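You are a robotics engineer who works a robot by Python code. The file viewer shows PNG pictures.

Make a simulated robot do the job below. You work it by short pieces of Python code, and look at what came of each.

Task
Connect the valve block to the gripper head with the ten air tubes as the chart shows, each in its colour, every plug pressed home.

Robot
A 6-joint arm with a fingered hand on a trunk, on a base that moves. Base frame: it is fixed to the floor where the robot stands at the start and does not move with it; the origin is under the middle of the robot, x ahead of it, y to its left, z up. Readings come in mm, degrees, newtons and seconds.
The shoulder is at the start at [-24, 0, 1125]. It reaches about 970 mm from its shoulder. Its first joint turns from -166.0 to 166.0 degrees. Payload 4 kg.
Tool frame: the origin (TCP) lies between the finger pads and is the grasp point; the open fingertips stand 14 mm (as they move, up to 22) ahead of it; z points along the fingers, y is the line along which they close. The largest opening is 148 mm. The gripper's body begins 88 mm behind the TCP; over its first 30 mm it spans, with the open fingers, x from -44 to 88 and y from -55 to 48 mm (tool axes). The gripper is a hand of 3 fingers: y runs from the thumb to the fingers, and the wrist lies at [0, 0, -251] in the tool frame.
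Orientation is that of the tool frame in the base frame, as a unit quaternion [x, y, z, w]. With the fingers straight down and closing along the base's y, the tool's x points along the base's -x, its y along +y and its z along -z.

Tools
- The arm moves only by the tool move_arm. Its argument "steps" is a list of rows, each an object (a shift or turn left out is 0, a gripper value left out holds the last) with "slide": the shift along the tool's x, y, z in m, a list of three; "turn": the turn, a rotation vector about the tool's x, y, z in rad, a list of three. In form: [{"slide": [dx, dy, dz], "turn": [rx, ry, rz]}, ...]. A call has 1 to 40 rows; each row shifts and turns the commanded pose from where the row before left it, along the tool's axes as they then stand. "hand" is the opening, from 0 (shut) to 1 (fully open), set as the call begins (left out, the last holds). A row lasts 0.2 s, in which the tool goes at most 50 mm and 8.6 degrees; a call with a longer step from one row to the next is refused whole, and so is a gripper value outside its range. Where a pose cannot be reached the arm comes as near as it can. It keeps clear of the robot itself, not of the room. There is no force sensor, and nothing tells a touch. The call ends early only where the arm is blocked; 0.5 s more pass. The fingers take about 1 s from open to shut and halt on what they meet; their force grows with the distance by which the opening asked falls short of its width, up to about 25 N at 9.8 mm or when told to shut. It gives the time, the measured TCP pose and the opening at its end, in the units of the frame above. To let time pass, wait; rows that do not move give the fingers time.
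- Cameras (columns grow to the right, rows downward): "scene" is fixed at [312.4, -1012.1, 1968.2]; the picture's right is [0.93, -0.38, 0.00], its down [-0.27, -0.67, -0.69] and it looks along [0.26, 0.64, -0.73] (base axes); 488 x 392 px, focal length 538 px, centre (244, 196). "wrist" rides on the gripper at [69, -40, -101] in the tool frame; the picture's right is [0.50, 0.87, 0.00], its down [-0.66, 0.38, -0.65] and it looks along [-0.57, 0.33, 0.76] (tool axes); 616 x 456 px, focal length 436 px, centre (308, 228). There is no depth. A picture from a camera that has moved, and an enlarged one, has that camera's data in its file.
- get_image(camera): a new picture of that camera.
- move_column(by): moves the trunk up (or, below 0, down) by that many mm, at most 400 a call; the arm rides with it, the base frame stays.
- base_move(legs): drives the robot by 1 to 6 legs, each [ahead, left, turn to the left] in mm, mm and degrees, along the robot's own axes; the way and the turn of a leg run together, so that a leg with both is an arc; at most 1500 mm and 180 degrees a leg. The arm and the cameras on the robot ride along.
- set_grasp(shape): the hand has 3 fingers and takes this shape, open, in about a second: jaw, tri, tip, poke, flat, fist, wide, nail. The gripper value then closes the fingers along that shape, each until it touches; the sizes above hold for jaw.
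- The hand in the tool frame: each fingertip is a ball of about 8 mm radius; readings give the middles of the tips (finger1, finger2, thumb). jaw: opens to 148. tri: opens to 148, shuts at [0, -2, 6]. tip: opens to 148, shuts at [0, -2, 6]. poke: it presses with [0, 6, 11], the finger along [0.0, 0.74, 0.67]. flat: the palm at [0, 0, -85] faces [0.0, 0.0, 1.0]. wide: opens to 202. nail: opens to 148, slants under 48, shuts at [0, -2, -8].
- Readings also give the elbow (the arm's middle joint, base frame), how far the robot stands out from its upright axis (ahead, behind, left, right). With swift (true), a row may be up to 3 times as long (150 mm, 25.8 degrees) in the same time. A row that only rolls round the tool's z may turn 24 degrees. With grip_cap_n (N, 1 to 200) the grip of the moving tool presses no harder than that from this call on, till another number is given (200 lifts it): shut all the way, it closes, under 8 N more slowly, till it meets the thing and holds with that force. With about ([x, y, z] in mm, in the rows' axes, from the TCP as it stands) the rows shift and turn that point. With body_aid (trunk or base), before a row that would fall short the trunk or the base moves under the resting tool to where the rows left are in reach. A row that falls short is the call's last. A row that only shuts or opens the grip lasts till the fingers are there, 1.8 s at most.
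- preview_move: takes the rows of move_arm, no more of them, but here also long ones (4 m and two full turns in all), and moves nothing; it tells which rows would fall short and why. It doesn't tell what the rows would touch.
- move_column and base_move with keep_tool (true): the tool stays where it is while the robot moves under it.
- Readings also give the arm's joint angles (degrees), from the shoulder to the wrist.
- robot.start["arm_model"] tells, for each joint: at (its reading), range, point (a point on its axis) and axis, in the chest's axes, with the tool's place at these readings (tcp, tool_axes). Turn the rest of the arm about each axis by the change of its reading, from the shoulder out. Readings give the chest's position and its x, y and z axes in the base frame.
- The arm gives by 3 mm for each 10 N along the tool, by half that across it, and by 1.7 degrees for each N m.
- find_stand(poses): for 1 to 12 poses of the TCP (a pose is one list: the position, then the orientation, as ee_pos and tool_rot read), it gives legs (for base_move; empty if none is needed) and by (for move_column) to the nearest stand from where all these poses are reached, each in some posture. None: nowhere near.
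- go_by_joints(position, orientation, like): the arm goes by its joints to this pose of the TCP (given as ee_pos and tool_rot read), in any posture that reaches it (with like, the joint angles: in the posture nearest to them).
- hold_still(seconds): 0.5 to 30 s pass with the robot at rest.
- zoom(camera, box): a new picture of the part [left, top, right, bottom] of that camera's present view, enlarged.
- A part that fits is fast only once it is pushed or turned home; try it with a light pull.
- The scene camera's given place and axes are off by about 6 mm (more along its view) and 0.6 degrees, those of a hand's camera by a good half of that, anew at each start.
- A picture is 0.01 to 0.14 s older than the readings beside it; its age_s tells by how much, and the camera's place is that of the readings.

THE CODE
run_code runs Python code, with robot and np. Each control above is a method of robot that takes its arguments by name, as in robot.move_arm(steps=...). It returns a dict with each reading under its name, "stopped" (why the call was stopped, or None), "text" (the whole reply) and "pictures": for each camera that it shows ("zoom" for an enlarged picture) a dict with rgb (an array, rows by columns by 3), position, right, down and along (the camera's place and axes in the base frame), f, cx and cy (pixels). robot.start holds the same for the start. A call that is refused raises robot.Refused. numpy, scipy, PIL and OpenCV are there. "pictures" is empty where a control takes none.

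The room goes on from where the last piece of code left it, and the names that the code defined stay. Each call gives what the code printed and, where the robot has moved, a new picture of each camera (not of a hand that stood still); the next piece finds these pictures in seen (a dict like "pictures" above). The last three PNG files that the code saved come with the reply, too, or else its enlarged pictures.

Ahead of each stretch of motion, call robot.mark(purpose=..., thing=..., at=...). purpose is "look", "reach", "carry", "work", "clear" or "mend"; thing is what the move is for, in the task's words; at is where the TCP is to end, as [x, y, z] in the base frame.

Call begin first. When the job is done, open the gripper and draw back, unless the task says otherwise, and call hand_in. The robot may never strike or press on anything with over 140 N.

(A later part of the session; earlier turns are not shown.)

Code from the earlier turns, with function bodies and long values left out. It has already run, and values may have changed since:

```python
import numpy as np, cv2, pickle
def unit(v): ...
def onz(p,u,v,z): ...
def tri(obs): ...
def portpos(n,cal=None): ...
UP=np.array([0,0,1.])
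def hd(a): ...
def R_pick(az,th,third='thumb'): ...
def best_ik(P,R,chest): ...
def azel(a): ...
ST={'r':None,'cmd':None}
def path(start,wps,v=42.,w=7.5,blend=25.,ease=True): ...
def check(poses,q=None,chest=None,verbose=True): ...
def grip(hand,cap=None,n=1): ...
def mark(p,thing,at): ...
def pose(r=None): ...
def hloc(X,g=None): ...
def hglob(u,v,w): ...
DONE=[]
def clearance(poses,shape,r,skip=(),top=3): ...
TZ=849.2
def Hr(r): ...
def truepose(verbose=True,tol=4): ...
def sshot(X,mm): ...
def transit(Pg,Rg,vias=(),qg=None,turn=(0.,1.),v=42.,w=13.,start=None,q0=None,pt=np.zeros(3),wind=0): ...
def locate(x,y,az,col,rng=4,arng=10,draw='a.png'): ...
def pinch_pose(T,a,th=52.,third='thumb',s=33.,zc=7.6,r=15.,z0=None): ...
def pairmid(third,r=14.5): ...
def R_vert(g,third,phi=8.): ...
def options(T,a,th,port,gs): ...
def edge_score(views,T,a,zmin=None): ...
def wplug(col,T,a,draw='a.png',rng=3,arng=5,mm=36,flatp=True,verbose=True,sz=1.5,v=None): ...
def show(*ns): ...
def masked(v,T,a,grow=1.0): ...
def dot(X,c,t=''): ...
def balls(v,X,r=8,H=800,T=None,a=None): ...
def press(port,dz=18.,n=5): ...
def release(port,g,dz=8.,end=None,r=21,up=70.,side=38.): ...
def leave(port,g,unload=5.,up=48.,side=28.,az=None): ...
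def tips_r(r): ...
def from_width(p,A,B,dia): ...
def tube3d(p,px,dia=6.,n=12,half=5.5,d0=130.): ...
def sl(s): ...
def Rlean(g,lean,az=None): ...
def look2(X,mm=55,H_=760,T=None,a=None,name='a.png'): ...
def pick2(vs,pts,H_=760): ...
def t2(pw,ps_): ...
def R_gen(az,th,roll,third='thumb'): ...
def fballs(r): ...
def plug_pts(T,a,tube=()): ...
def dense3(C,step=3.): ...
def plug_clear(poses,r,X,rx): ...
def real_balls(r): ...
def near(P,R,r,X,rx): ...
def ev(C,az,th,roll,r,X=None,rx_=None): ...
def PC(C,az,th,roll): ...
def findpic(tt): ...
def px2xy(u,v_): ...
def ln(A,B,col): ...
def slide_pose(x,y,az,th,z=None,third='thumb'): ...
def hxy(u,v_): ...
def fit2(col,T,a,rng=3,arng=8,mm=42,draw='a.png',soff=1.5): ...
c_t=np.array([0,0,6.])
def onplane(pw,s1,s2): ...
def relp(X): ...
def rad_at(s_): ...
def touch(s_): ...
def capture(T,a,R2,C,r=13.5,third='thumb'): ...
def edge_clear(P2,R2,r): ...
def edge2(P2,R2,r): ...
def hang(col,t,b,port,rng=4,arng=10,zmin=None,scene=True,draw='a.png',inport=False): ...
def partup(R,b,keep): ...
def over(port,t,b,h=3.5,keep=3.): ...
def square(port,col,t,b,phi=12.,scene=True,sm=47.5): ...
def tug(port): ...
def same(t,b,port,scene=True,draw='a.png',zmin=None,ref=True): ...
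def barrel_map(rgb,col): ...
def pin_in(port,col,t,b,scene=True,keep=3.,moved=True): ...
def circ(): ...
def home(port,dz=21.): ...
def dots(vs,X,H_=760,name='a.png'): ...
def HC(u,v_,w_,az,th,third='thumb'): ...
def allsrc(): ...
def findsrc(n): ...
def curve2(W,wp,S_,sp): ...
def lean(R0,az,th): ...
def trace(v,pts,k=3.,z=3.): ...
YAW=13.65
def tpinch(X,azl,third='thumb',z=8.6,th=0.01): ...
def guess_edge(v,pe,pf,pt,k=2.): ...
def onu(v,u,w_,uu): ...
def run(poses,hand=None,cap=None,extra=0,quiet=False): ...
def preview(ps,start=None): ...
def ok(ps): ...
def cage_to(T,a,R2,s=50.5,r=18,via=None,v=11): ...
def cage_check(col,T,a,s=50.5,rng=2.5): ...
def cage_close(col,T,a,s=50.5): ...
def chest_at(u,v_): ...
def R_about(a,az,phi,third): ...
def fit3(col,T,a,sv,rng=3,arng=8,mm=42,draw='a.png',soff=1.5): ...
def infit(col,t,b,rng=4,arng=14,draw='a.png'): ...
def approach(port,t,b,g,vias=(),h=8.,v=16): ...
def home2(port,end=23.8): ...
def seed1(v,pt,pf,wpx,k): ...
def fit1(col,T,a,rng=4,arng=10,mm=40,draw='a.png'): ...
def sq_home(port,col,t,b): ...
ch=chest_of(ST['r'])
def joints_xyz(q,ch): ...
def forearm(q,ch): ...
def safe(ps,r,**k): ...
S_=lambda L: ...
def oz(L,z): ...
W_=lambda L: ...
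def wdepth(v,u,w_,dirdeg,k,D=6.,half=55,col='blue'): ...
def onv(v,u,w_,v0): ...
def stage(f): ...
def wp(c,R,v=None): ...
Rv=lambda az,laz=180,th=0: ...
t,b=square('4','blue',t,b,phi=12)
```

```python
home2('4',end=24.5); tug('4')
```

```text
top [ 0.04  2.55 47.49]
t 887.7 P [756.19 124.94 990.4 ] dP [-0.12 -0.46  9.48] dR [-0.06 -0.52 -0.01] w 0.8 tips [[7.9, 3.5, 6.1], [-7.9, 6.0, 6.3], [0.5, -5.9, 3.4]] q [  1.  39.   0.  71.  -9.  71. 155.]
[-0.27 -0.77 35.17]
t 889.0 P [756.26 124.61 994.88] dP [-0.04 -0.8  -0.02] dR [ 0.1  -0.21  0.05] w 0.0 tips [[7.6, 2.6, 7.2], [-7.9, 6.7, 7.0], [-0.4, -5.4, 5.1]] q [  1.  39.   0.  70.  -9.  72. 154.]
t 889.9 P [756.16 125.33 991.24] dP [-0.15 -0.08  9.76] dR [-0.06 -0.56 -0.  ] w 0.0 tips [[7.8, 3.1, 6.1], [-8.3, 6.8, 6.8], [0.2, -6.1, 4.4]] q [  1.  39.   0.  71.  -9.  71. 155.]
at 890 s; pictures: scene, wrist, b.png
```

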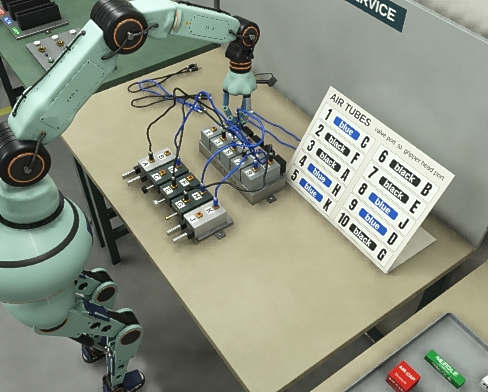

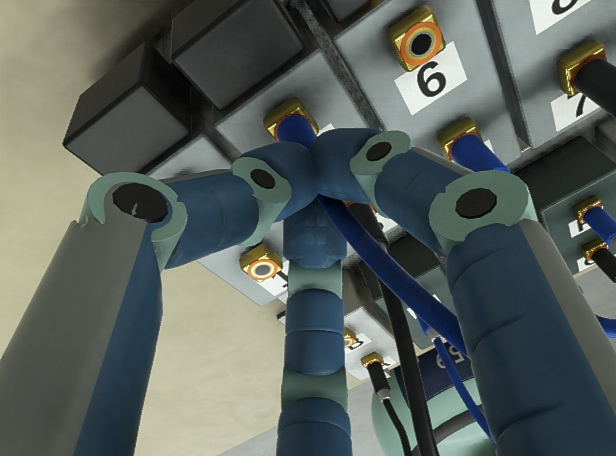

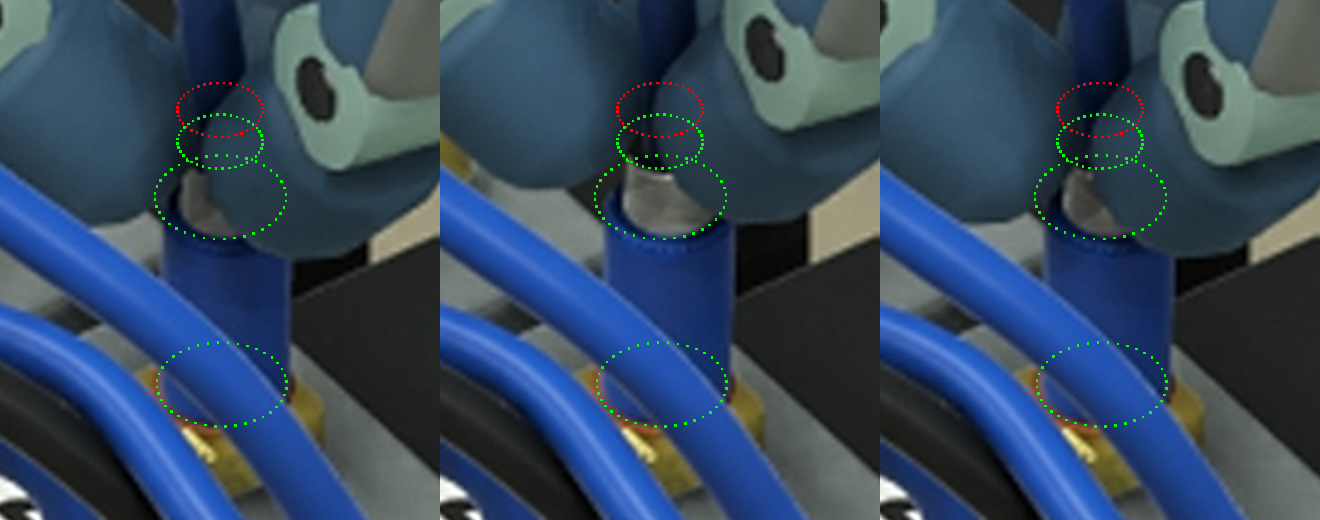

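```python
DONE.append('4')
ps=leave('4',0,unload=8,up=58,side=26,az=50+YAW); safe(ps[2:],21,skip=('4',)); ok(ps)
mark('clear','blue tube 4-H',ps[-1][0]); run(ps,hand=Hr(21),cap=200,extra=0)
v1=sshot(hglob(220,450,0),175); balls(v1,[],H=1000).save('a.png'); v2=sshot(hglob(110,0,150),240); balls(v2,[],H=800).save('b.png')
```

```text
[('plug3', (25.4, 'f20', 0)), ('fit4', (34.3, 'th0', 0)), ('valve', (38.9, 'th0', 0)), ('fit2', (43.5, 'th0', 0))]
t 891.5 P [ 769.23  149.06 1047.4 ] dP [ 1.39  0.36 -0.08] dR [ 0.07 -0.13  0.05] w 25.5 tips [[18.0, 10.9, 6.5], [-17.8, 9.9, 6.6], [0.0, -21.0, 5.8]] q [ -1.  39.   0.  60.  -9.  82. 155.]
at 891 s; pictures: scene, wrist, a.png, b.png
```

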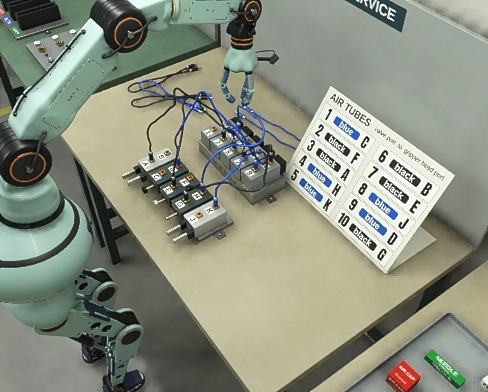

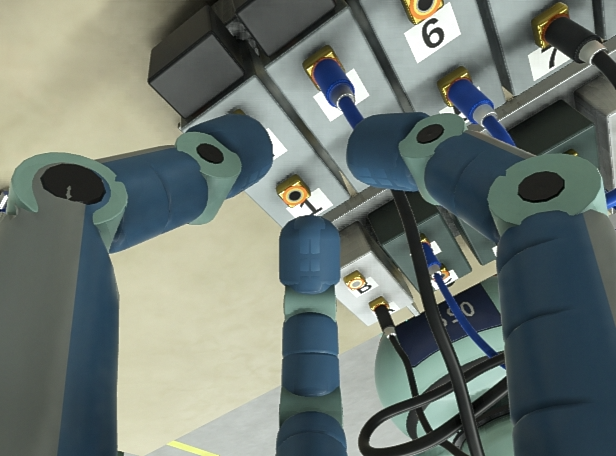

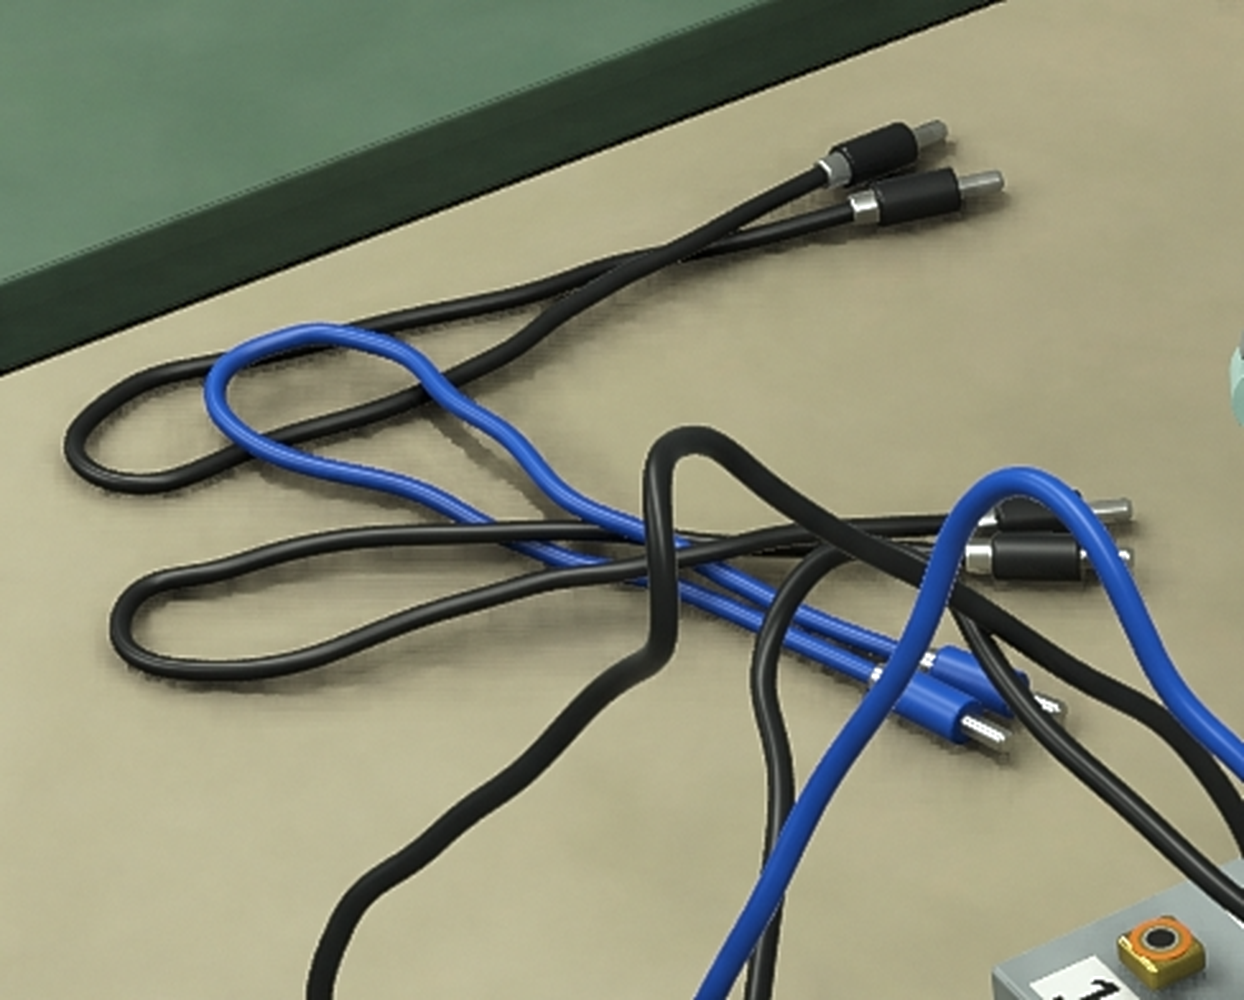

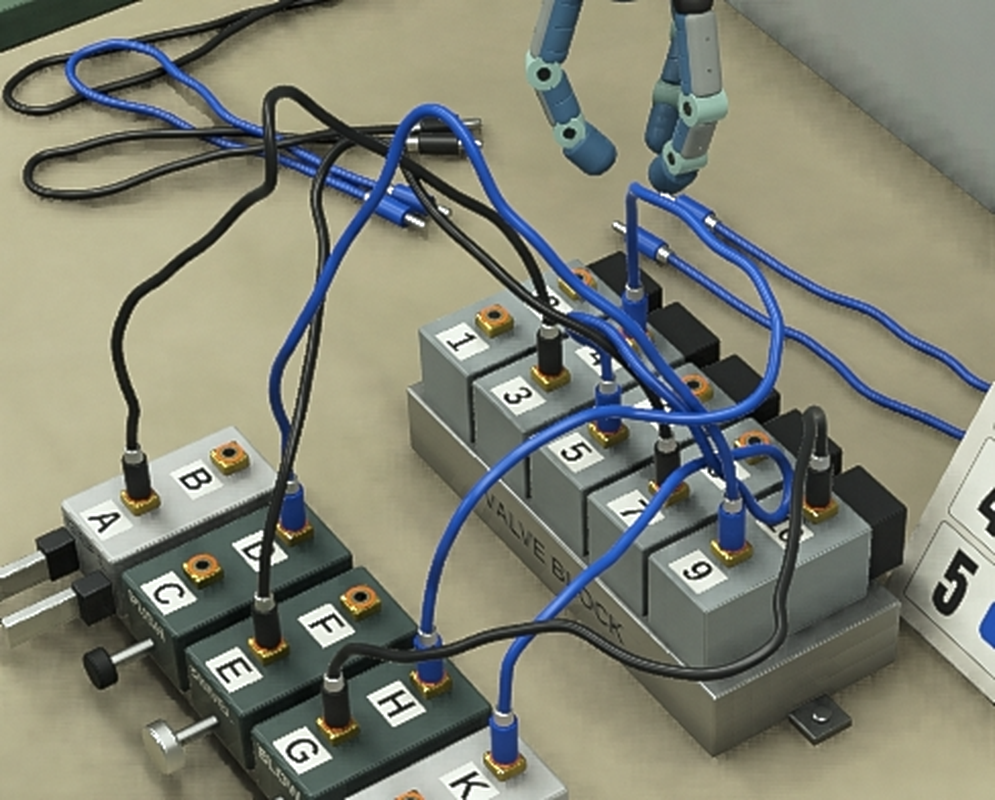

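```python
k=v1['rgb'].shape[0]/1000
pts=[(1130,510),(985,522),(850,530),(760,545),(690,557),(600,572),(520,587),(450,605),(380,635),(300,662),(200,672),(135,655),(122,620),(150,583),(250,562),(350,537),(450,530),(560,527),(700,545),(965,560),(1130,555)]
zs=[6,7,11,14,16,15,13,10,7,4,3,3,3,3,3,4,8,9,8,6,6]
X=np.array([onz(v1,u*k,w_*k,TZ+z) for (u,w_),z in zip(pts,zs)]); ss=np.r_[0,np.cumsum(np.linalg.norm(np.diff(X,axis=0),axis=1))]; print(np.c_[hloc(X),ss].round().astype(int).tolist())
print([hloc(onz(v1,u*k,w_*k,TZ+z)).round()[:2].tolist() for (u,w_),z in zip([(1005,742),(875,680),(700,595),(560,555),(420,490),(280,455),(212,390),(320,330),(440,385),(560,490),(700,565),(930,660),(1065,712)],[6,6,3,3,4,9,9,9,12,14,9,6,6])])
```

```text
[[327, 359, 6, 0], [291, 376, 7, 40], [256, 389, 11, 77], [231, 394, 14, 102], [212, 397, 16, 122], [190, 407, 15, 146], [170, 416, 13, 168], [153, 423, 10, 187], [133, 426, 7, 208], [111, 432, 4, 230], [88, 445, 3, 256], [78, 461, 3, 276], [82, 477, 3, 292], [95, 487, 3, 309], [122, 480, 3, 337], [149, 473, 4, 365], [170, 455, 8, 393], [194, 438, 9, 423], [222, 410, 8, 462], [278, 366, 6, 533], [316, 342, 6, 578]]
[[245.0, 293.0], [231.0, 335.0], [214.0, 397.0], [192.0, 434.0], [175.0, 481.0], [148.0, 511.0], [147.0, 548.0], [185.0, 556.0], [198.0, 510.0], [200.0, 446.0], [217.0, 401.0], [247.0, 334.0], [264.0, 294.0]]
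at 891 s; pictures: none, as the robot has not moved
```

```python
ST['thing']='black tube 2-F'
Pg,Rg=tpinch(hglob(164,418.5,0),249+YAW,'thumb',z=42)
P,R=pose(); ST['cmd']=(P,R)
ps=transit(Pg,Rg,vias=[hglob(250,150,215),hglob(235,300,175),hglob(180,400,95)],pt=c_t,v=36,w=17,turn=(.1,.95)); safe(ps,22); ok(ps)
mark('reach',ST['thing'],Pg); run(ps,hand=Hr(22),extra=1)
vs=look2(hglob(175,415,10),75); print(hloc(circ()))
```

```text
roll 139.0 fails 153.5 [-32.  39.   0.  58.  -9.  51. 155.] [ -1.  45.   0.  78.  -5.  84. 172.]
transit rows 21 roll -221.0 end [-32.  45.   0.  78.  -5.  51. -34.] min [-32.  39.   0.  58.  -9.  51. -35.] max [ -1.  45.   0.  78.  -5.  84. 156.] step 14.0
[('table', (32.5, 'f10', 20)), ('plug4', (51.5, 'f10', 0)), ('plug3', (72.0, 'f20', 0)), ('fit2', (83.8, 'f20', 0))]
t 896.0 P [610.53 466.91 895.32] dP [ 2.47 -1.44 -1.88] dR [ 0.12 -0.36  0.24] w 27.3 tips [[19.3, 11.3, 6.4], [-19.3, 11.7, 5.1], [-0.2, -22.2, 6.8]] q [-32.  45.   0.  78.  -5.  51. -35.]
[167.43 419.72  40.02]
at 896 s; pictures: scene, wrist, a.png
```

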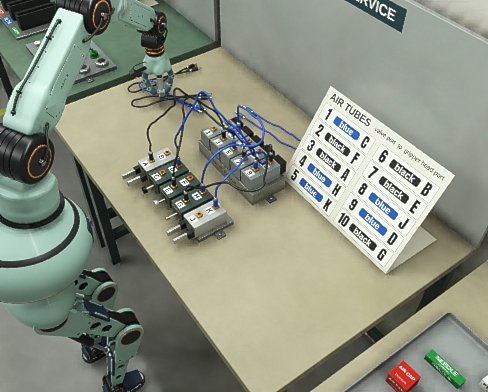

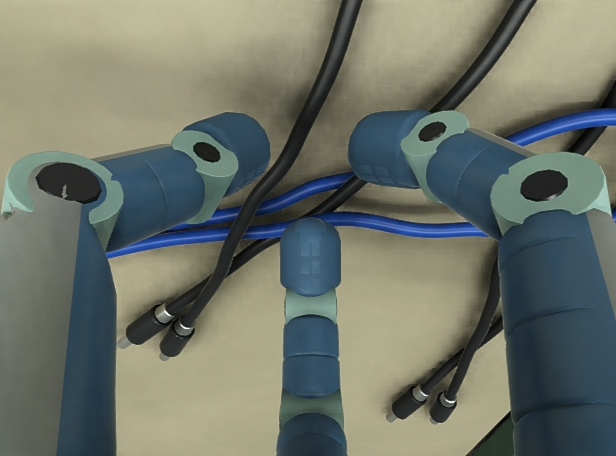

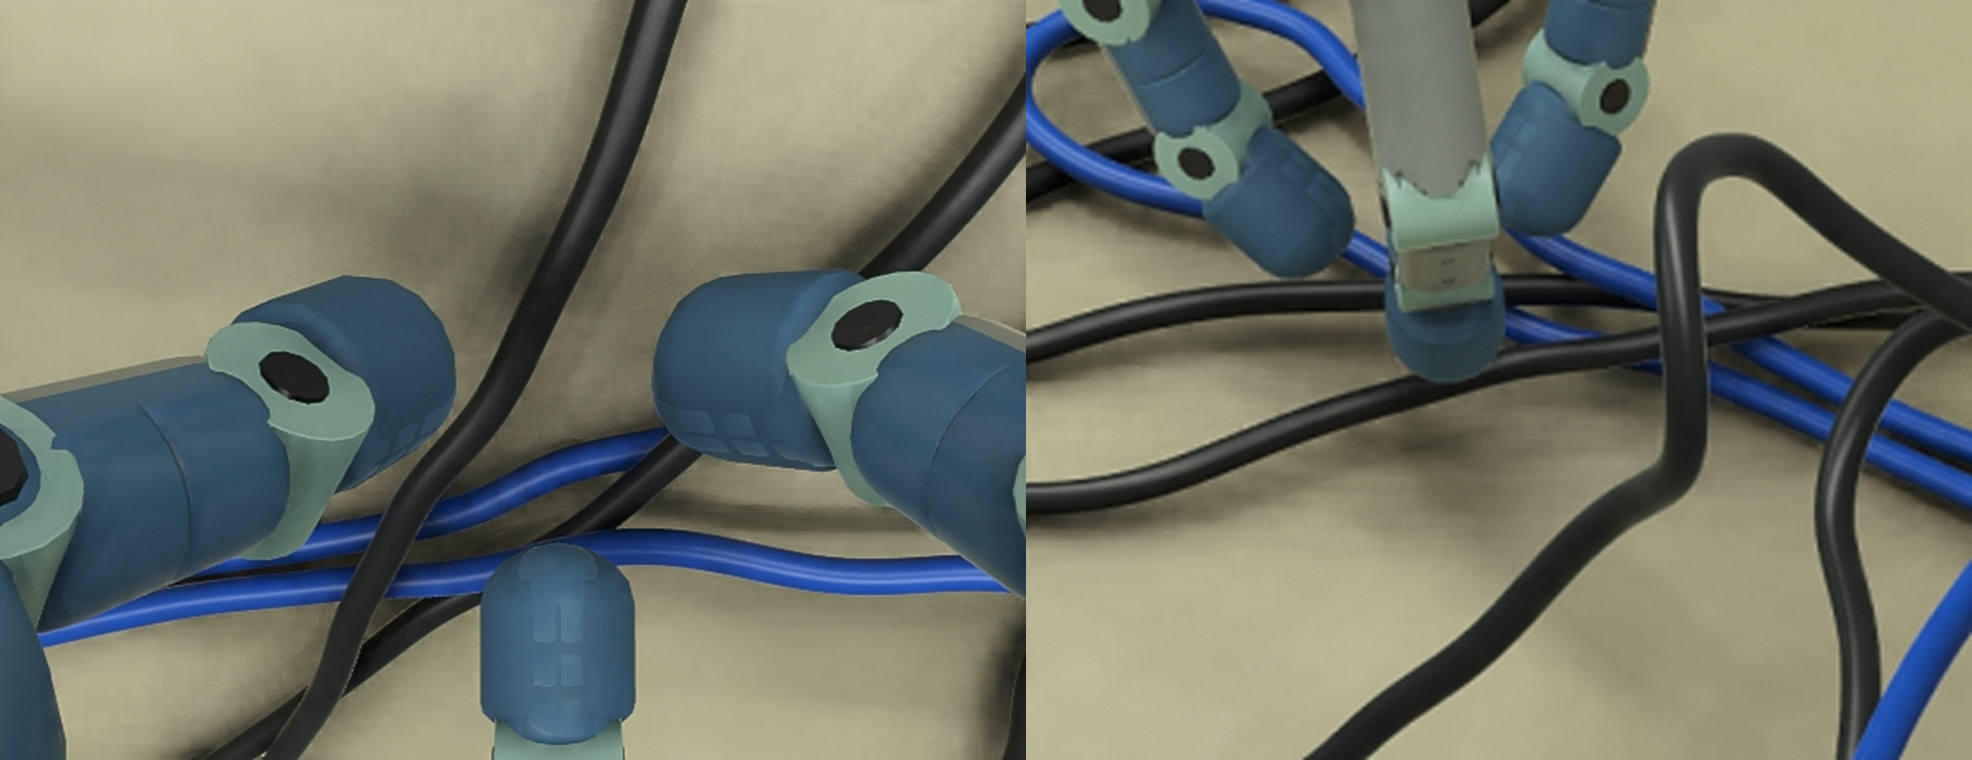

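```python
k0=vs[0]['rgb'].shape[0]/760; k1=vs[1]['rgb'].shape[0]/760
A=curve2(vs[0],W_([(345,635),(385,550),(430,478),(490,402),(535,320),(575,235),(615,150),(645,60)]),vs[1],S_([(1850,300),(1780,312),(1720,327),(1640,346),(1570,354),(1500,366),(1420,390),(1330,422),(1250,450),(1170,482),(1100,497)]))
```

```text
(207.0, 381.0) [[223.0, 394.0, 17.0]] 0.1
(231.0, 330.0) [[204.0, 399.0, 17.0]] 0.1
(258.0, 286.8) [[190.0, 405.0, 16.0]] 0.0
(294.0, 241.2) [[176.0, 412.0, 15.0]] 0.1
(321.0, 192.0) [[164.0, 416.0, 13.0]] 0.1
(345.0, 141.0) [[152.0, 420.0, 11.0]] 0.1
(369.0, 90.0) [[141.0, 423.0, 9.0]] 0.1
(387.0, 36.0) [[130.0, 425.0, 8.0]] 0.1
at 896 s; pictures: none, as the robot has not moved
```

```python
X=hglob(169,414.3,0); R2=R_pick(250+YAW,0.01,'thumb'); C=X+UP*11.6-hd(250+YAW)*4; Pg=C-R2@c_t
P,R=pose(); ST['cmd']=(P,R)
ps=transit(Pg,R2,vias=[C+UP*15],pt=c_t,v=10,w=4); safe(ps,20); ok(ps)
run(ps,hand=Hr(19.5),extra=0); print(hloc(circ())); grip(0,3.5,n=1)
vs=look2(circ(),70); print(hloc(circ()))
```

```text
transit rows 5 roll -1.0 end [-31.  48.   0.  77.  -5.  49. -36.] min [-32.  45.   0.  77.  -5.  49. -36.] max [-31.  48.   0.  78.  -5.  51. -35.] step 1.0
[('table', (2.1, 'f10', 4)), ('vtab', (204.2, 'th2', 4)), ('plate', (215.7, 'th2', 4)), ('vbase', (217.5, 'th2', 4))]
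t 897.3 P [612.39 465.12 869.  ] dP [-1.55 -1.09  2.2 ] dR [ 0.32  0.21 -0.33] w 22.3 tips [[17.7, 9.3, 5.3], [-16.7, 9.7, 6.1], [-0.1, -18.8, 5.7]] q [-31.  48.   0.  77.  -5.  49. -36.]
[168.39 417.87  14.11]
t 898.5 P [612.37 465.13 869.  ] dP [-1.56 -1.08  2.2 ] dR [ 0.32  0.22 -0.32] w 0.0 tips [[11.1, 7.2, 8.1], [-10.3, 7.1, 8.5], [0.2, -12.1, 7.8]] q [-32.  48.   0.  77.  -5.  49. -36.]
[168.41 418.12  11.67]
at 899 s; pictures: scene, wrist, a.png
```

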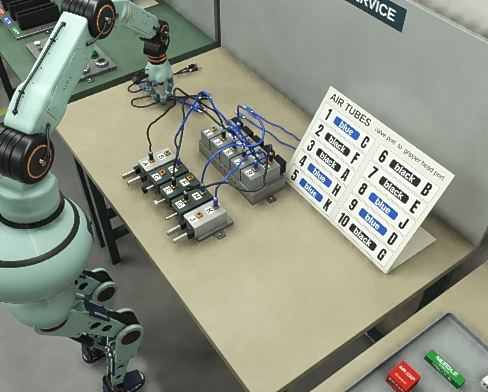

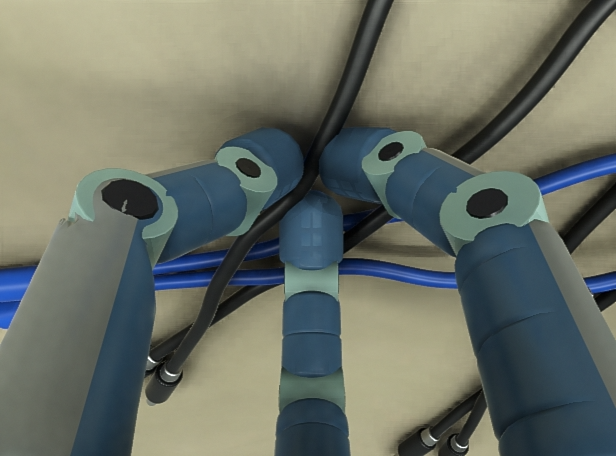

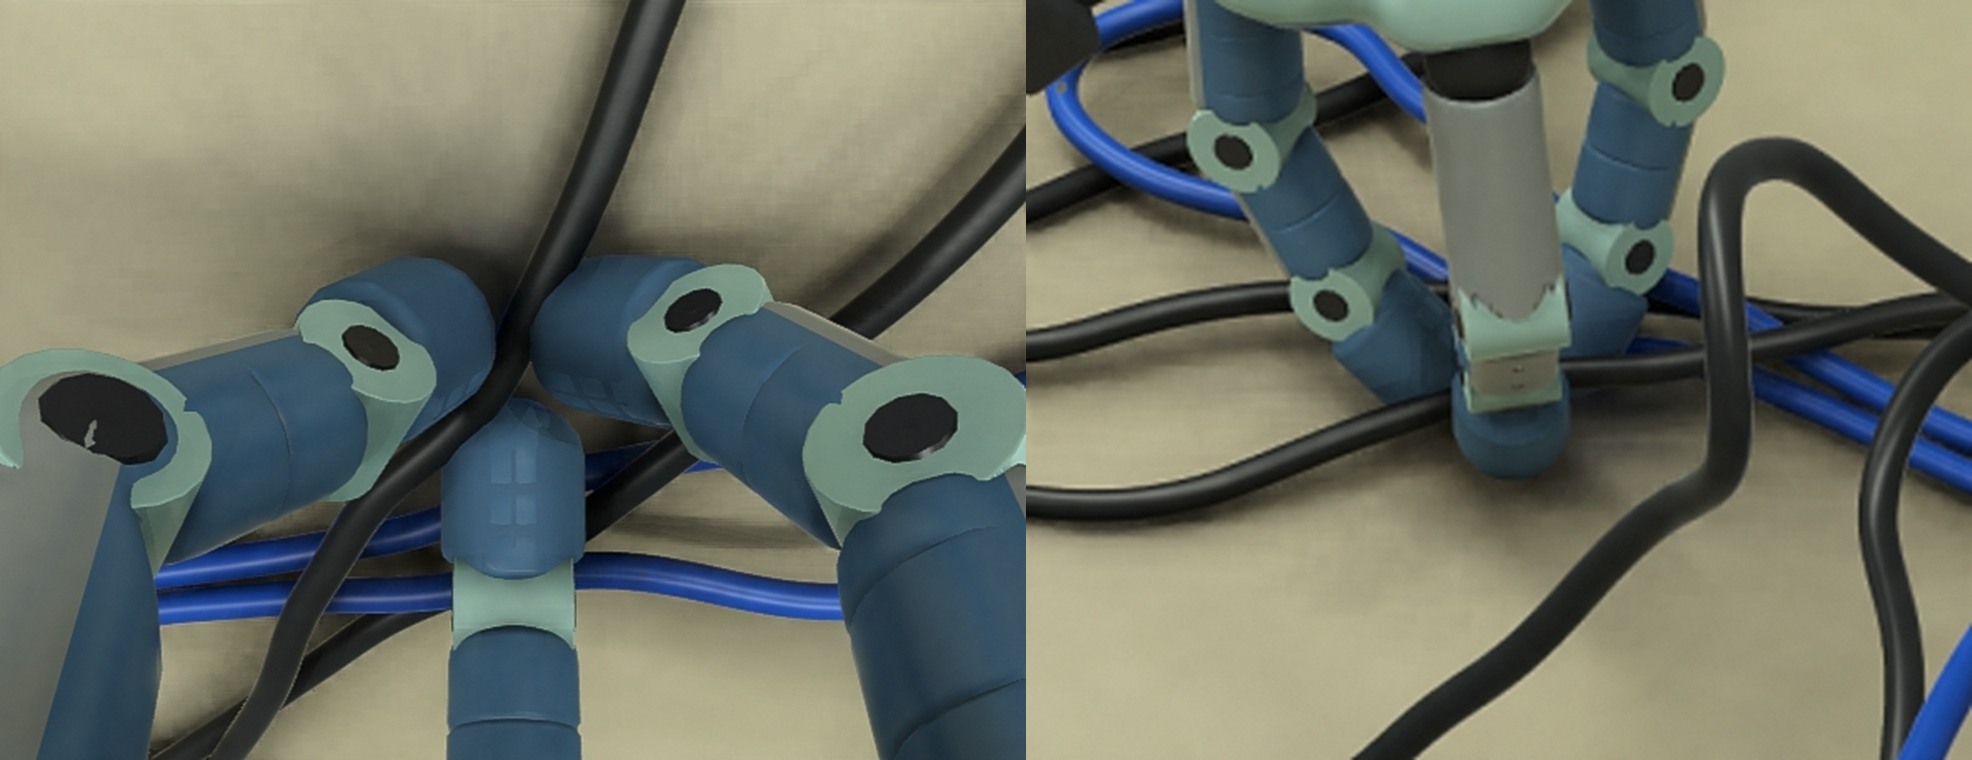

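```python
P,R=pose(); ST['cmd']=(P,R); c0=hloc(P+R@c_t)
ps=path((P,R),[wp(c0+[-4,-3,18],R,9),wp((148,402,78),Rv(238),18),wp((85,385,130),Rv(195)),wp((-5,372,130),Rv(145)),wp((-95,372,115),Rv(105)),wp((-114,378,38),Rv(103),20)],v=26,w=12)
e,Q=check(ps); safe(ps,12); ok(ps)
mark('carry',ST['thing'],ps[-1][0]); run(ps,extra=1)
truepose(verbose=False); v1=sshot(hglob(30,400,0),290); balls(v1,[],H=900).save('a.png')
```

```text
rows 22 ik err 0.06 end [-49.  21.   0. 132. -15.  23. 139.] min [-49.  11.   0.  77. -15.  23. -36.] max [-31.  48.   0. 132.  -5.  51. 139.] step 14.0
[('table', (7.4, 'th0', 0)), ('tabL', (188.9, 'f12', 21)), ('mod', (196.8, 'f22', 14)), ('bar', (197.1, 'f22', 21))]
t 903.8 P [346.09 360.69 890.03] dP [-0.97  0.53 -3.17] dR [-0.36  0.15 -0.05] w 0.0 tips [[8.6, 7.4, 7.7], [-9.7, 6.7, 8.4], [0.2, -10.7, 7.4]] q [-49.  22.   0. 131. -14.  24. 139.]
at 904 s; pictures: scene, wrist, a.png
```

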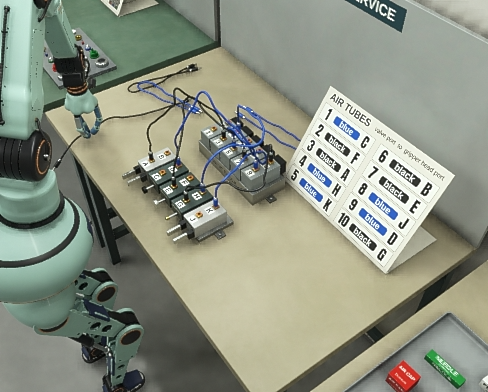

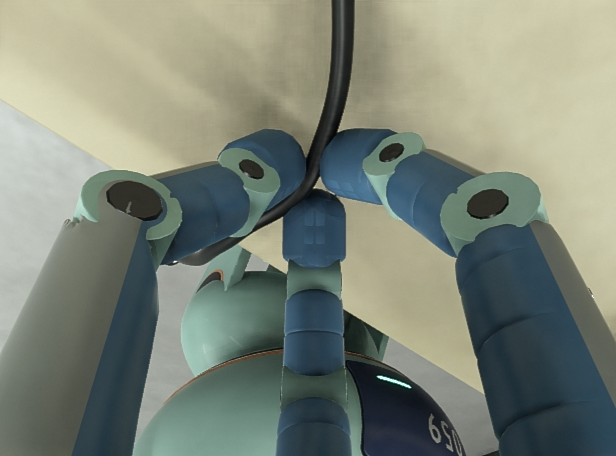

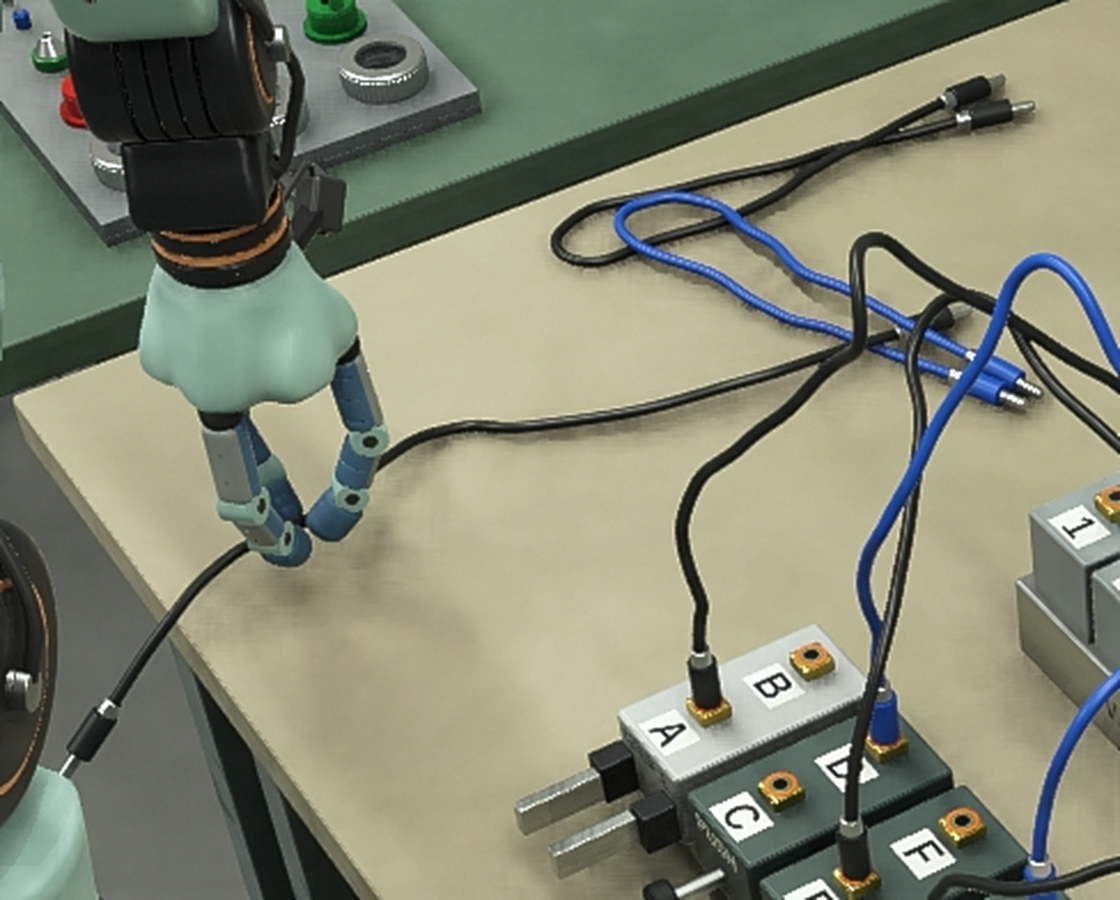

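```python
k=v1['rgb'].shape[0]/900
E=hloc(onz(v1,165*k,628*k,TZ+3)); print(E,hloc(circ()))
for dv in (-8,0,8):
    F=onv(v1,110*k,706*k,E[1]+dv); Tt=onv(v1,64*k,776*k,E[1]+dv*1.7); print(F.round(),Tt.round(),np.linalg.norm(F-Tt).round(),np.linalg.norm(F-E).round())
print(np.linalg.norm(E-hloc(circ())))
```

```text
[-185.44  384.9     3.  ] [-114.97  377.88   33.  ]
[-222.  377.  -21.] [-254.  371.  -45.] 40.0 45.0
[-221.  385.  -28.] [-252.  385.  -57.] 42.0 47.0
[-220.  393.  -35.] [-250.  398.  -70.] 46.0 52.0
76.9146132861688
at 904 s; pictures: none, as the robot has not moved
```

```python
P,R=pose(); ST['cmd']=(P,R); C=hglob(-113,377,11.5)
ps=transit(C-R@c_t,R,pt=c_t,v=11); safe(ps,12); mark('carry',ST['thing'],ps[-1][0]); run(ps,extra=0)
mark('clear',ST['thing'],ps[-1][0]+UP*30); grip(Hr(24),200)
truepose(verbose=False); v1=sshot(hglob(-20,400,0),250); balls(v1,[],H=900).save('a.png')
```

```text
transit rows 4 roll -0.0 end [-49.  25.   0. 132. -17.  20. 141.] min [-49.  22.   0. 131. -17.  20. 139.] max [-49.  25.   0. 132. -14.  24. 141.] step 1.0
[('table', (1.9, 'th0', 3)), ('tabL', (179.0, 'f12', 3)), ('plate', (190.2, 'f12', 3)), ('bar', (191.9, 'f22', 3))]
t 905.1 P [348.3  358.92 869.41] dP [ 0.01 -0.54  2.71] dR [0.03 0.02 0.03] w 0.0 tips [[9.0, 6.4, 6.5], [-9.7, 6.7, 8.4], [0.2, -10.7, 7.4]] q [-49.  25.   0. 131. -16.  20. 141.]
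t 906.0 P [348.1  358.84 869.6 ] dP [-0.18 -0.62  2.9 ] dR [0.05 0.02 0.04] w 33.8 tips [[21.1, 12.1, 4.7], [-21.0, 11.6, 6.1], [0.7, -24.6, 6.3]] q [-49.  25.   0. 131. -16.  20. 140.]
at 906 s; pictures: scene, wrist, a.png
```

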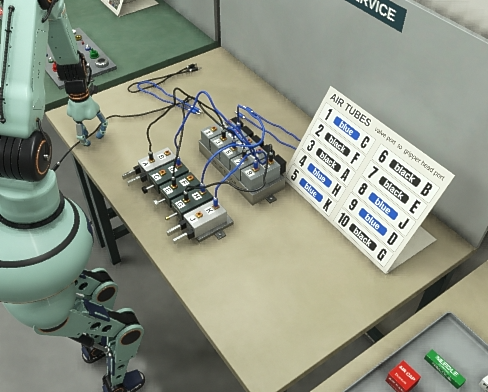

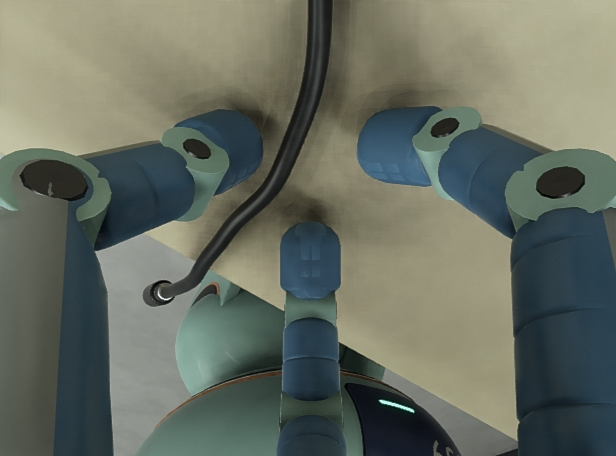

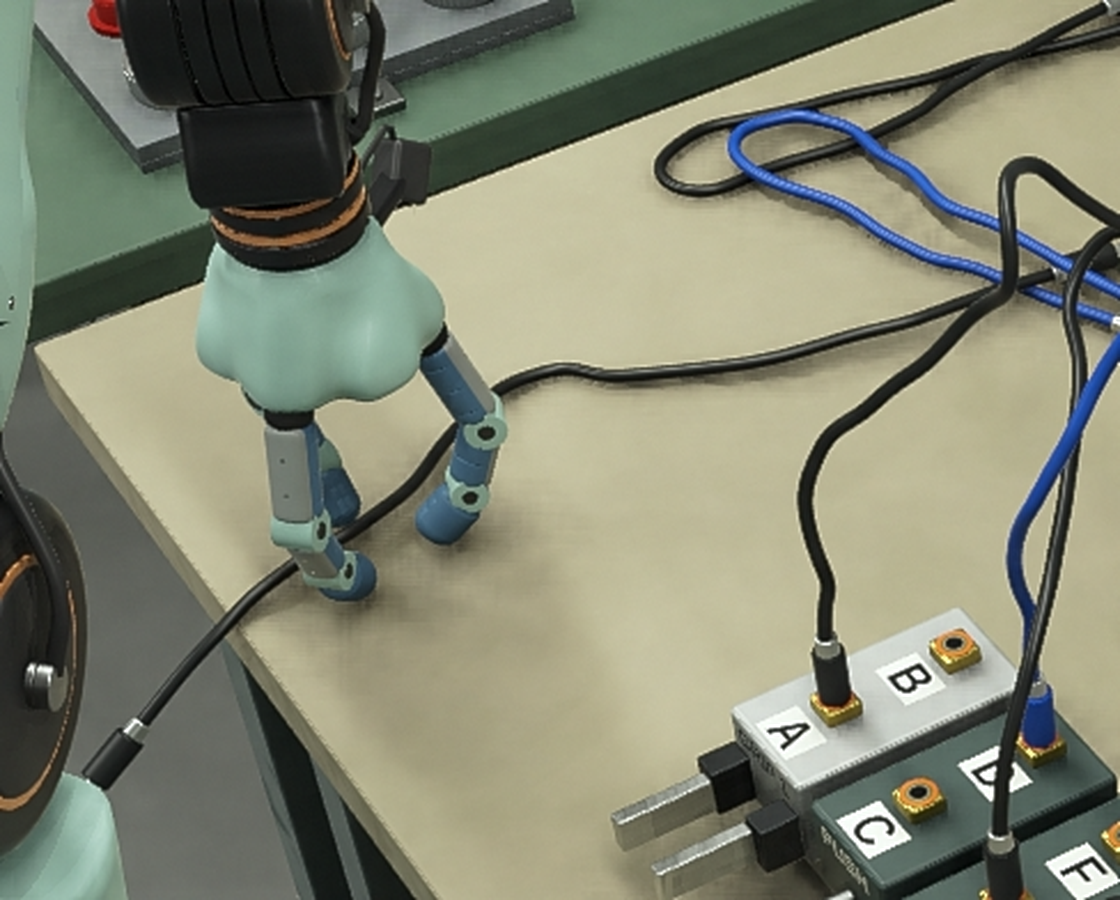

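```python
k=v1['rgb'].shape[0]/900; wv=ST['cam']
F=tri([(wv,166,291),(v1,143*k,722*k)])[0]; Bq=tri([(wv,151,296),(v1,95*k,780*k)])[0]; a=unit(Bq-F); T=F+a*45; print(hloc(F),azel(a))
T,a=fit2('black',T,a,rng=3,arng=10)
for daz in (0,-10,10):
    R2=R_about(a,azel(a)[0]+daz,33,'thumb'); C=T-a*49.3; o=best_ik(C-R2@c_t,R2,ch); print(daz,clearance([(C-R2@c_t,R2)],'jaw',18)[0],[np.round(x) for x in o])
```

```text
[-228.24  367.03  -21.72] (-159.9, -29.6)
refined [201.78 307.79 804.36] (-159.0, -30.1) n 276 inl 202 med 0.071 off [ 0.22 -0.24] sd [0.39 0.24 0.34]
tip H [-267.5  361.4  -44.8] (-159.0, -30.1) s50 [-224.6  367.   -19.8]
f1: s 183.5 lat 14.8 up -36.4 z 15.6 | f2: s 146.6 lat 18.4 up -16.4 z 14.4 | th: s 162.0 lat -19.7 up -25.8 z 14.0 r [24.3 24.  24.6] tz [4.7 6.1 6.3]
0 ('table', (-4.0, 'f21', 0)) [array([-48.,  35.,   0., 130.,  22.,  33.,  20.]), np.float64(0.0)]
-10 ('table', (-8.6, 'f12', 0)) [array([-53.,  38.,   0., 123.,   9.,  42.,  51.]), np.float64(0.0)]
10 ('table', (-12.0, 'f22', 0)) [array([-42.,  34.,   0., 134.,  41.,  31., -19.]), np.float64(0.0)]
at 906 s; pictures: a.png
```

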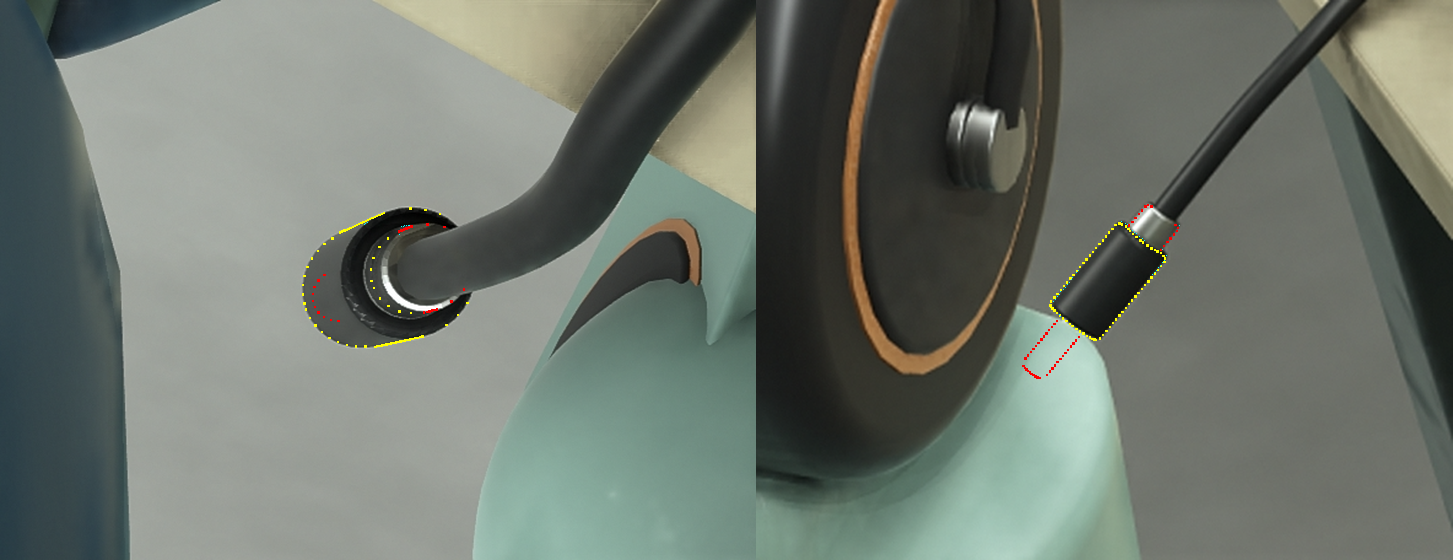

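```python
R2=R_about(a,azel(a)[0]-3,36,'thumb'); C=T-a*49.3; print(edge2(C-R2@c_t,R2,18)); Ch=C+UP*33-a*12
tube=[T-a*70,hglob(-195,371,-4),hglob(-178,373,3),hglob(-150,377,10),hglob(-118,386,10),hglob(-90,400,8)]; Xp_,rx=plug_pts(T,a,tube)
P,R=pose(); ST['cmd']=(P,R); c0=hloc(P+R@c_t)
ps=transit(Ch-R2@c_t,R2,vias=[hglob(*(c0+[-2,2,16])),hglob(-150,378,48)],pt=c_t,v=18,w=11,turn=(.2,1.)); print([near(p[0],p[1],22,Xp_,rx)[0] for p in ps]); safe(ps,22); ok(ps)
mark('reach',ST['thing'],C-R2@c_t); run(ps,hand=Hr(22),extra=1)
truepose(verbose=False); T,a=fit2('black',T,a,rng=4,arng=10)
```

```text
[3.1 3.5]
transit rows 13 roll -80.0 end [-51.  29.   0. 129.  13.  38.  36.] min [-51.  20.   0. 129. -16.  20.  36.] max [-49.  29.   0. 133.  13.  38. 141.] step 13.0
[2.1, 7.2, 15.6, 20.6, 20.8, 18.7, 15.3, 12.3, 11.4, 11.3, 12.9, 14.5, 15.1]
[('table', (7.0, 'th0', 0)), ('tabL', (176.3, 'f12', 0)), ('bar', (177.7, 'f22', 9)), ('carrier', (186.2, 'f22', 9))]
t 909.1 P [253.5  326.92 873.48] dP [ 0.06 -1.13 -0.07] dR [ 0.03 -0.03  0.45] w 26.6 tips [[19.2, 11.0, 6.6], [-17.8, 11.1, 5.8], [0.2, -22.0, 5.4]] q [-51.  29.   0. 128.  13.  39.  36.]
refined [203.12 306.15 804.16] (-157.5, -30.1) n 275 inl 174 med 0.084 off [-0.89 -0.66] sd [0.05 0.19 0.35]
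tip H [-266.6  359.5  -45. ] (-157.5, -30.1) s50 [-223.9  366.2  -19.9]
f1: s 83.3 lat -17.5 up 17.7 z 12.1 | f2: s 83.5 lat 19.2 up 22.3 z 16.2 | th: s 64.7 lat -2.0 up 47.1 z 28.2 r [22.1 21.  22. ] tz [6.6 5.8 5.4]
at 909 s; pictures: scene, wrist, a.png
```

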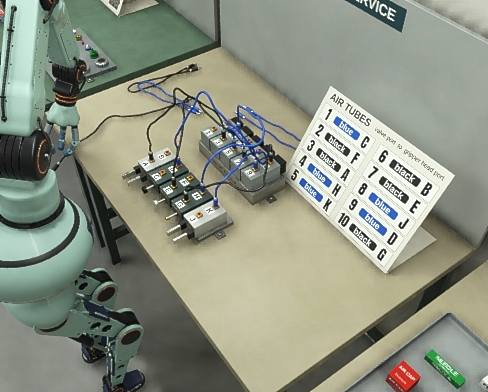

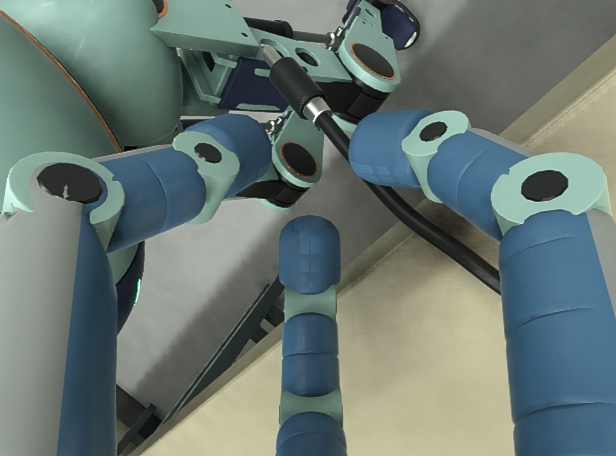

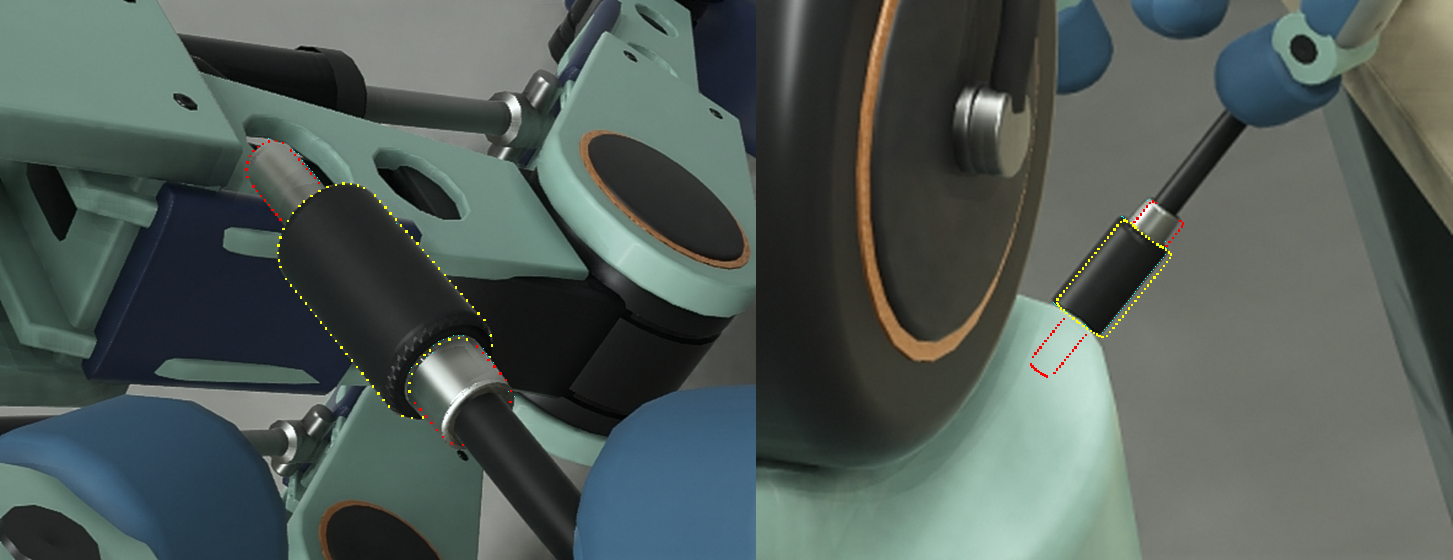

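```python
R2=R_about(a,azel(a)[0]-3,35.5,'thumb'); C=T-a*49.5
cage_to(T,a,R2,s=49.5,r=18,via=[C+UP*14-a*4],v=9)
T,a=cage_check('black',T,a,s=49.5)
```

```text
transit rows 7 roll -1.0 end [-51.  35.   0. 129.  14.  33.  33.] min [-51.  29.   0. 128.  13.  33.  33.] max [-51.  35.   0. 129.  14.  39.  36.] step 1.0
[(30.4, 'f10'), (24.5, 'f10'), (18.7, 'f10'), (13.6, 'f10'), (8.4, 'th0'), (2.3, 'th0'), (0.2, 'th0')]
[('table', (0.9, 'f21', 6)), ('bar', (182.1, 'f22', 1)), ('plate', (188.8, 'f22', 3)), ('carrier', (191.0, 'f22', 0))]
t 911.0 P [244.24 324.19 835.75] dP [-0.58  0.36  1.3 ] dR [ 0.16  0.05 -0.13] w 19.5 tips [[14.8, 9.2, 6.3], [-15.8, 9.2, 6.8], [0.6, -17.8, 5.9]] q [-51.  35.   0. 129.  15.  33.  33.]
refined [202.15 306.69 803.34] (-157.9, -30.5) n 218 inl 148 med 0.065 off [-0.26 -1.3 ] sd [0.04 0.24 0.38]
tip H [-267.4  360.2  -45.9] (-157.9, -30.5) s50 [-224.8  366.6  -20.5]
f1: s 55.8 lat -14.0 up -7.8 z -24.2 | f2: s 55.5 lat 16.5 up -5.0 z -22.0 | th: s 40.7 lat -2.0 up 15.9 z -11.6 r [17.4 18.3 17.8] tz [6.3 6.8 5.9]
centre off: along -1.1 tool xy [-0.5 -0.9 -0.6]
at 911 s; pictures: scene, wrist, a.png
```

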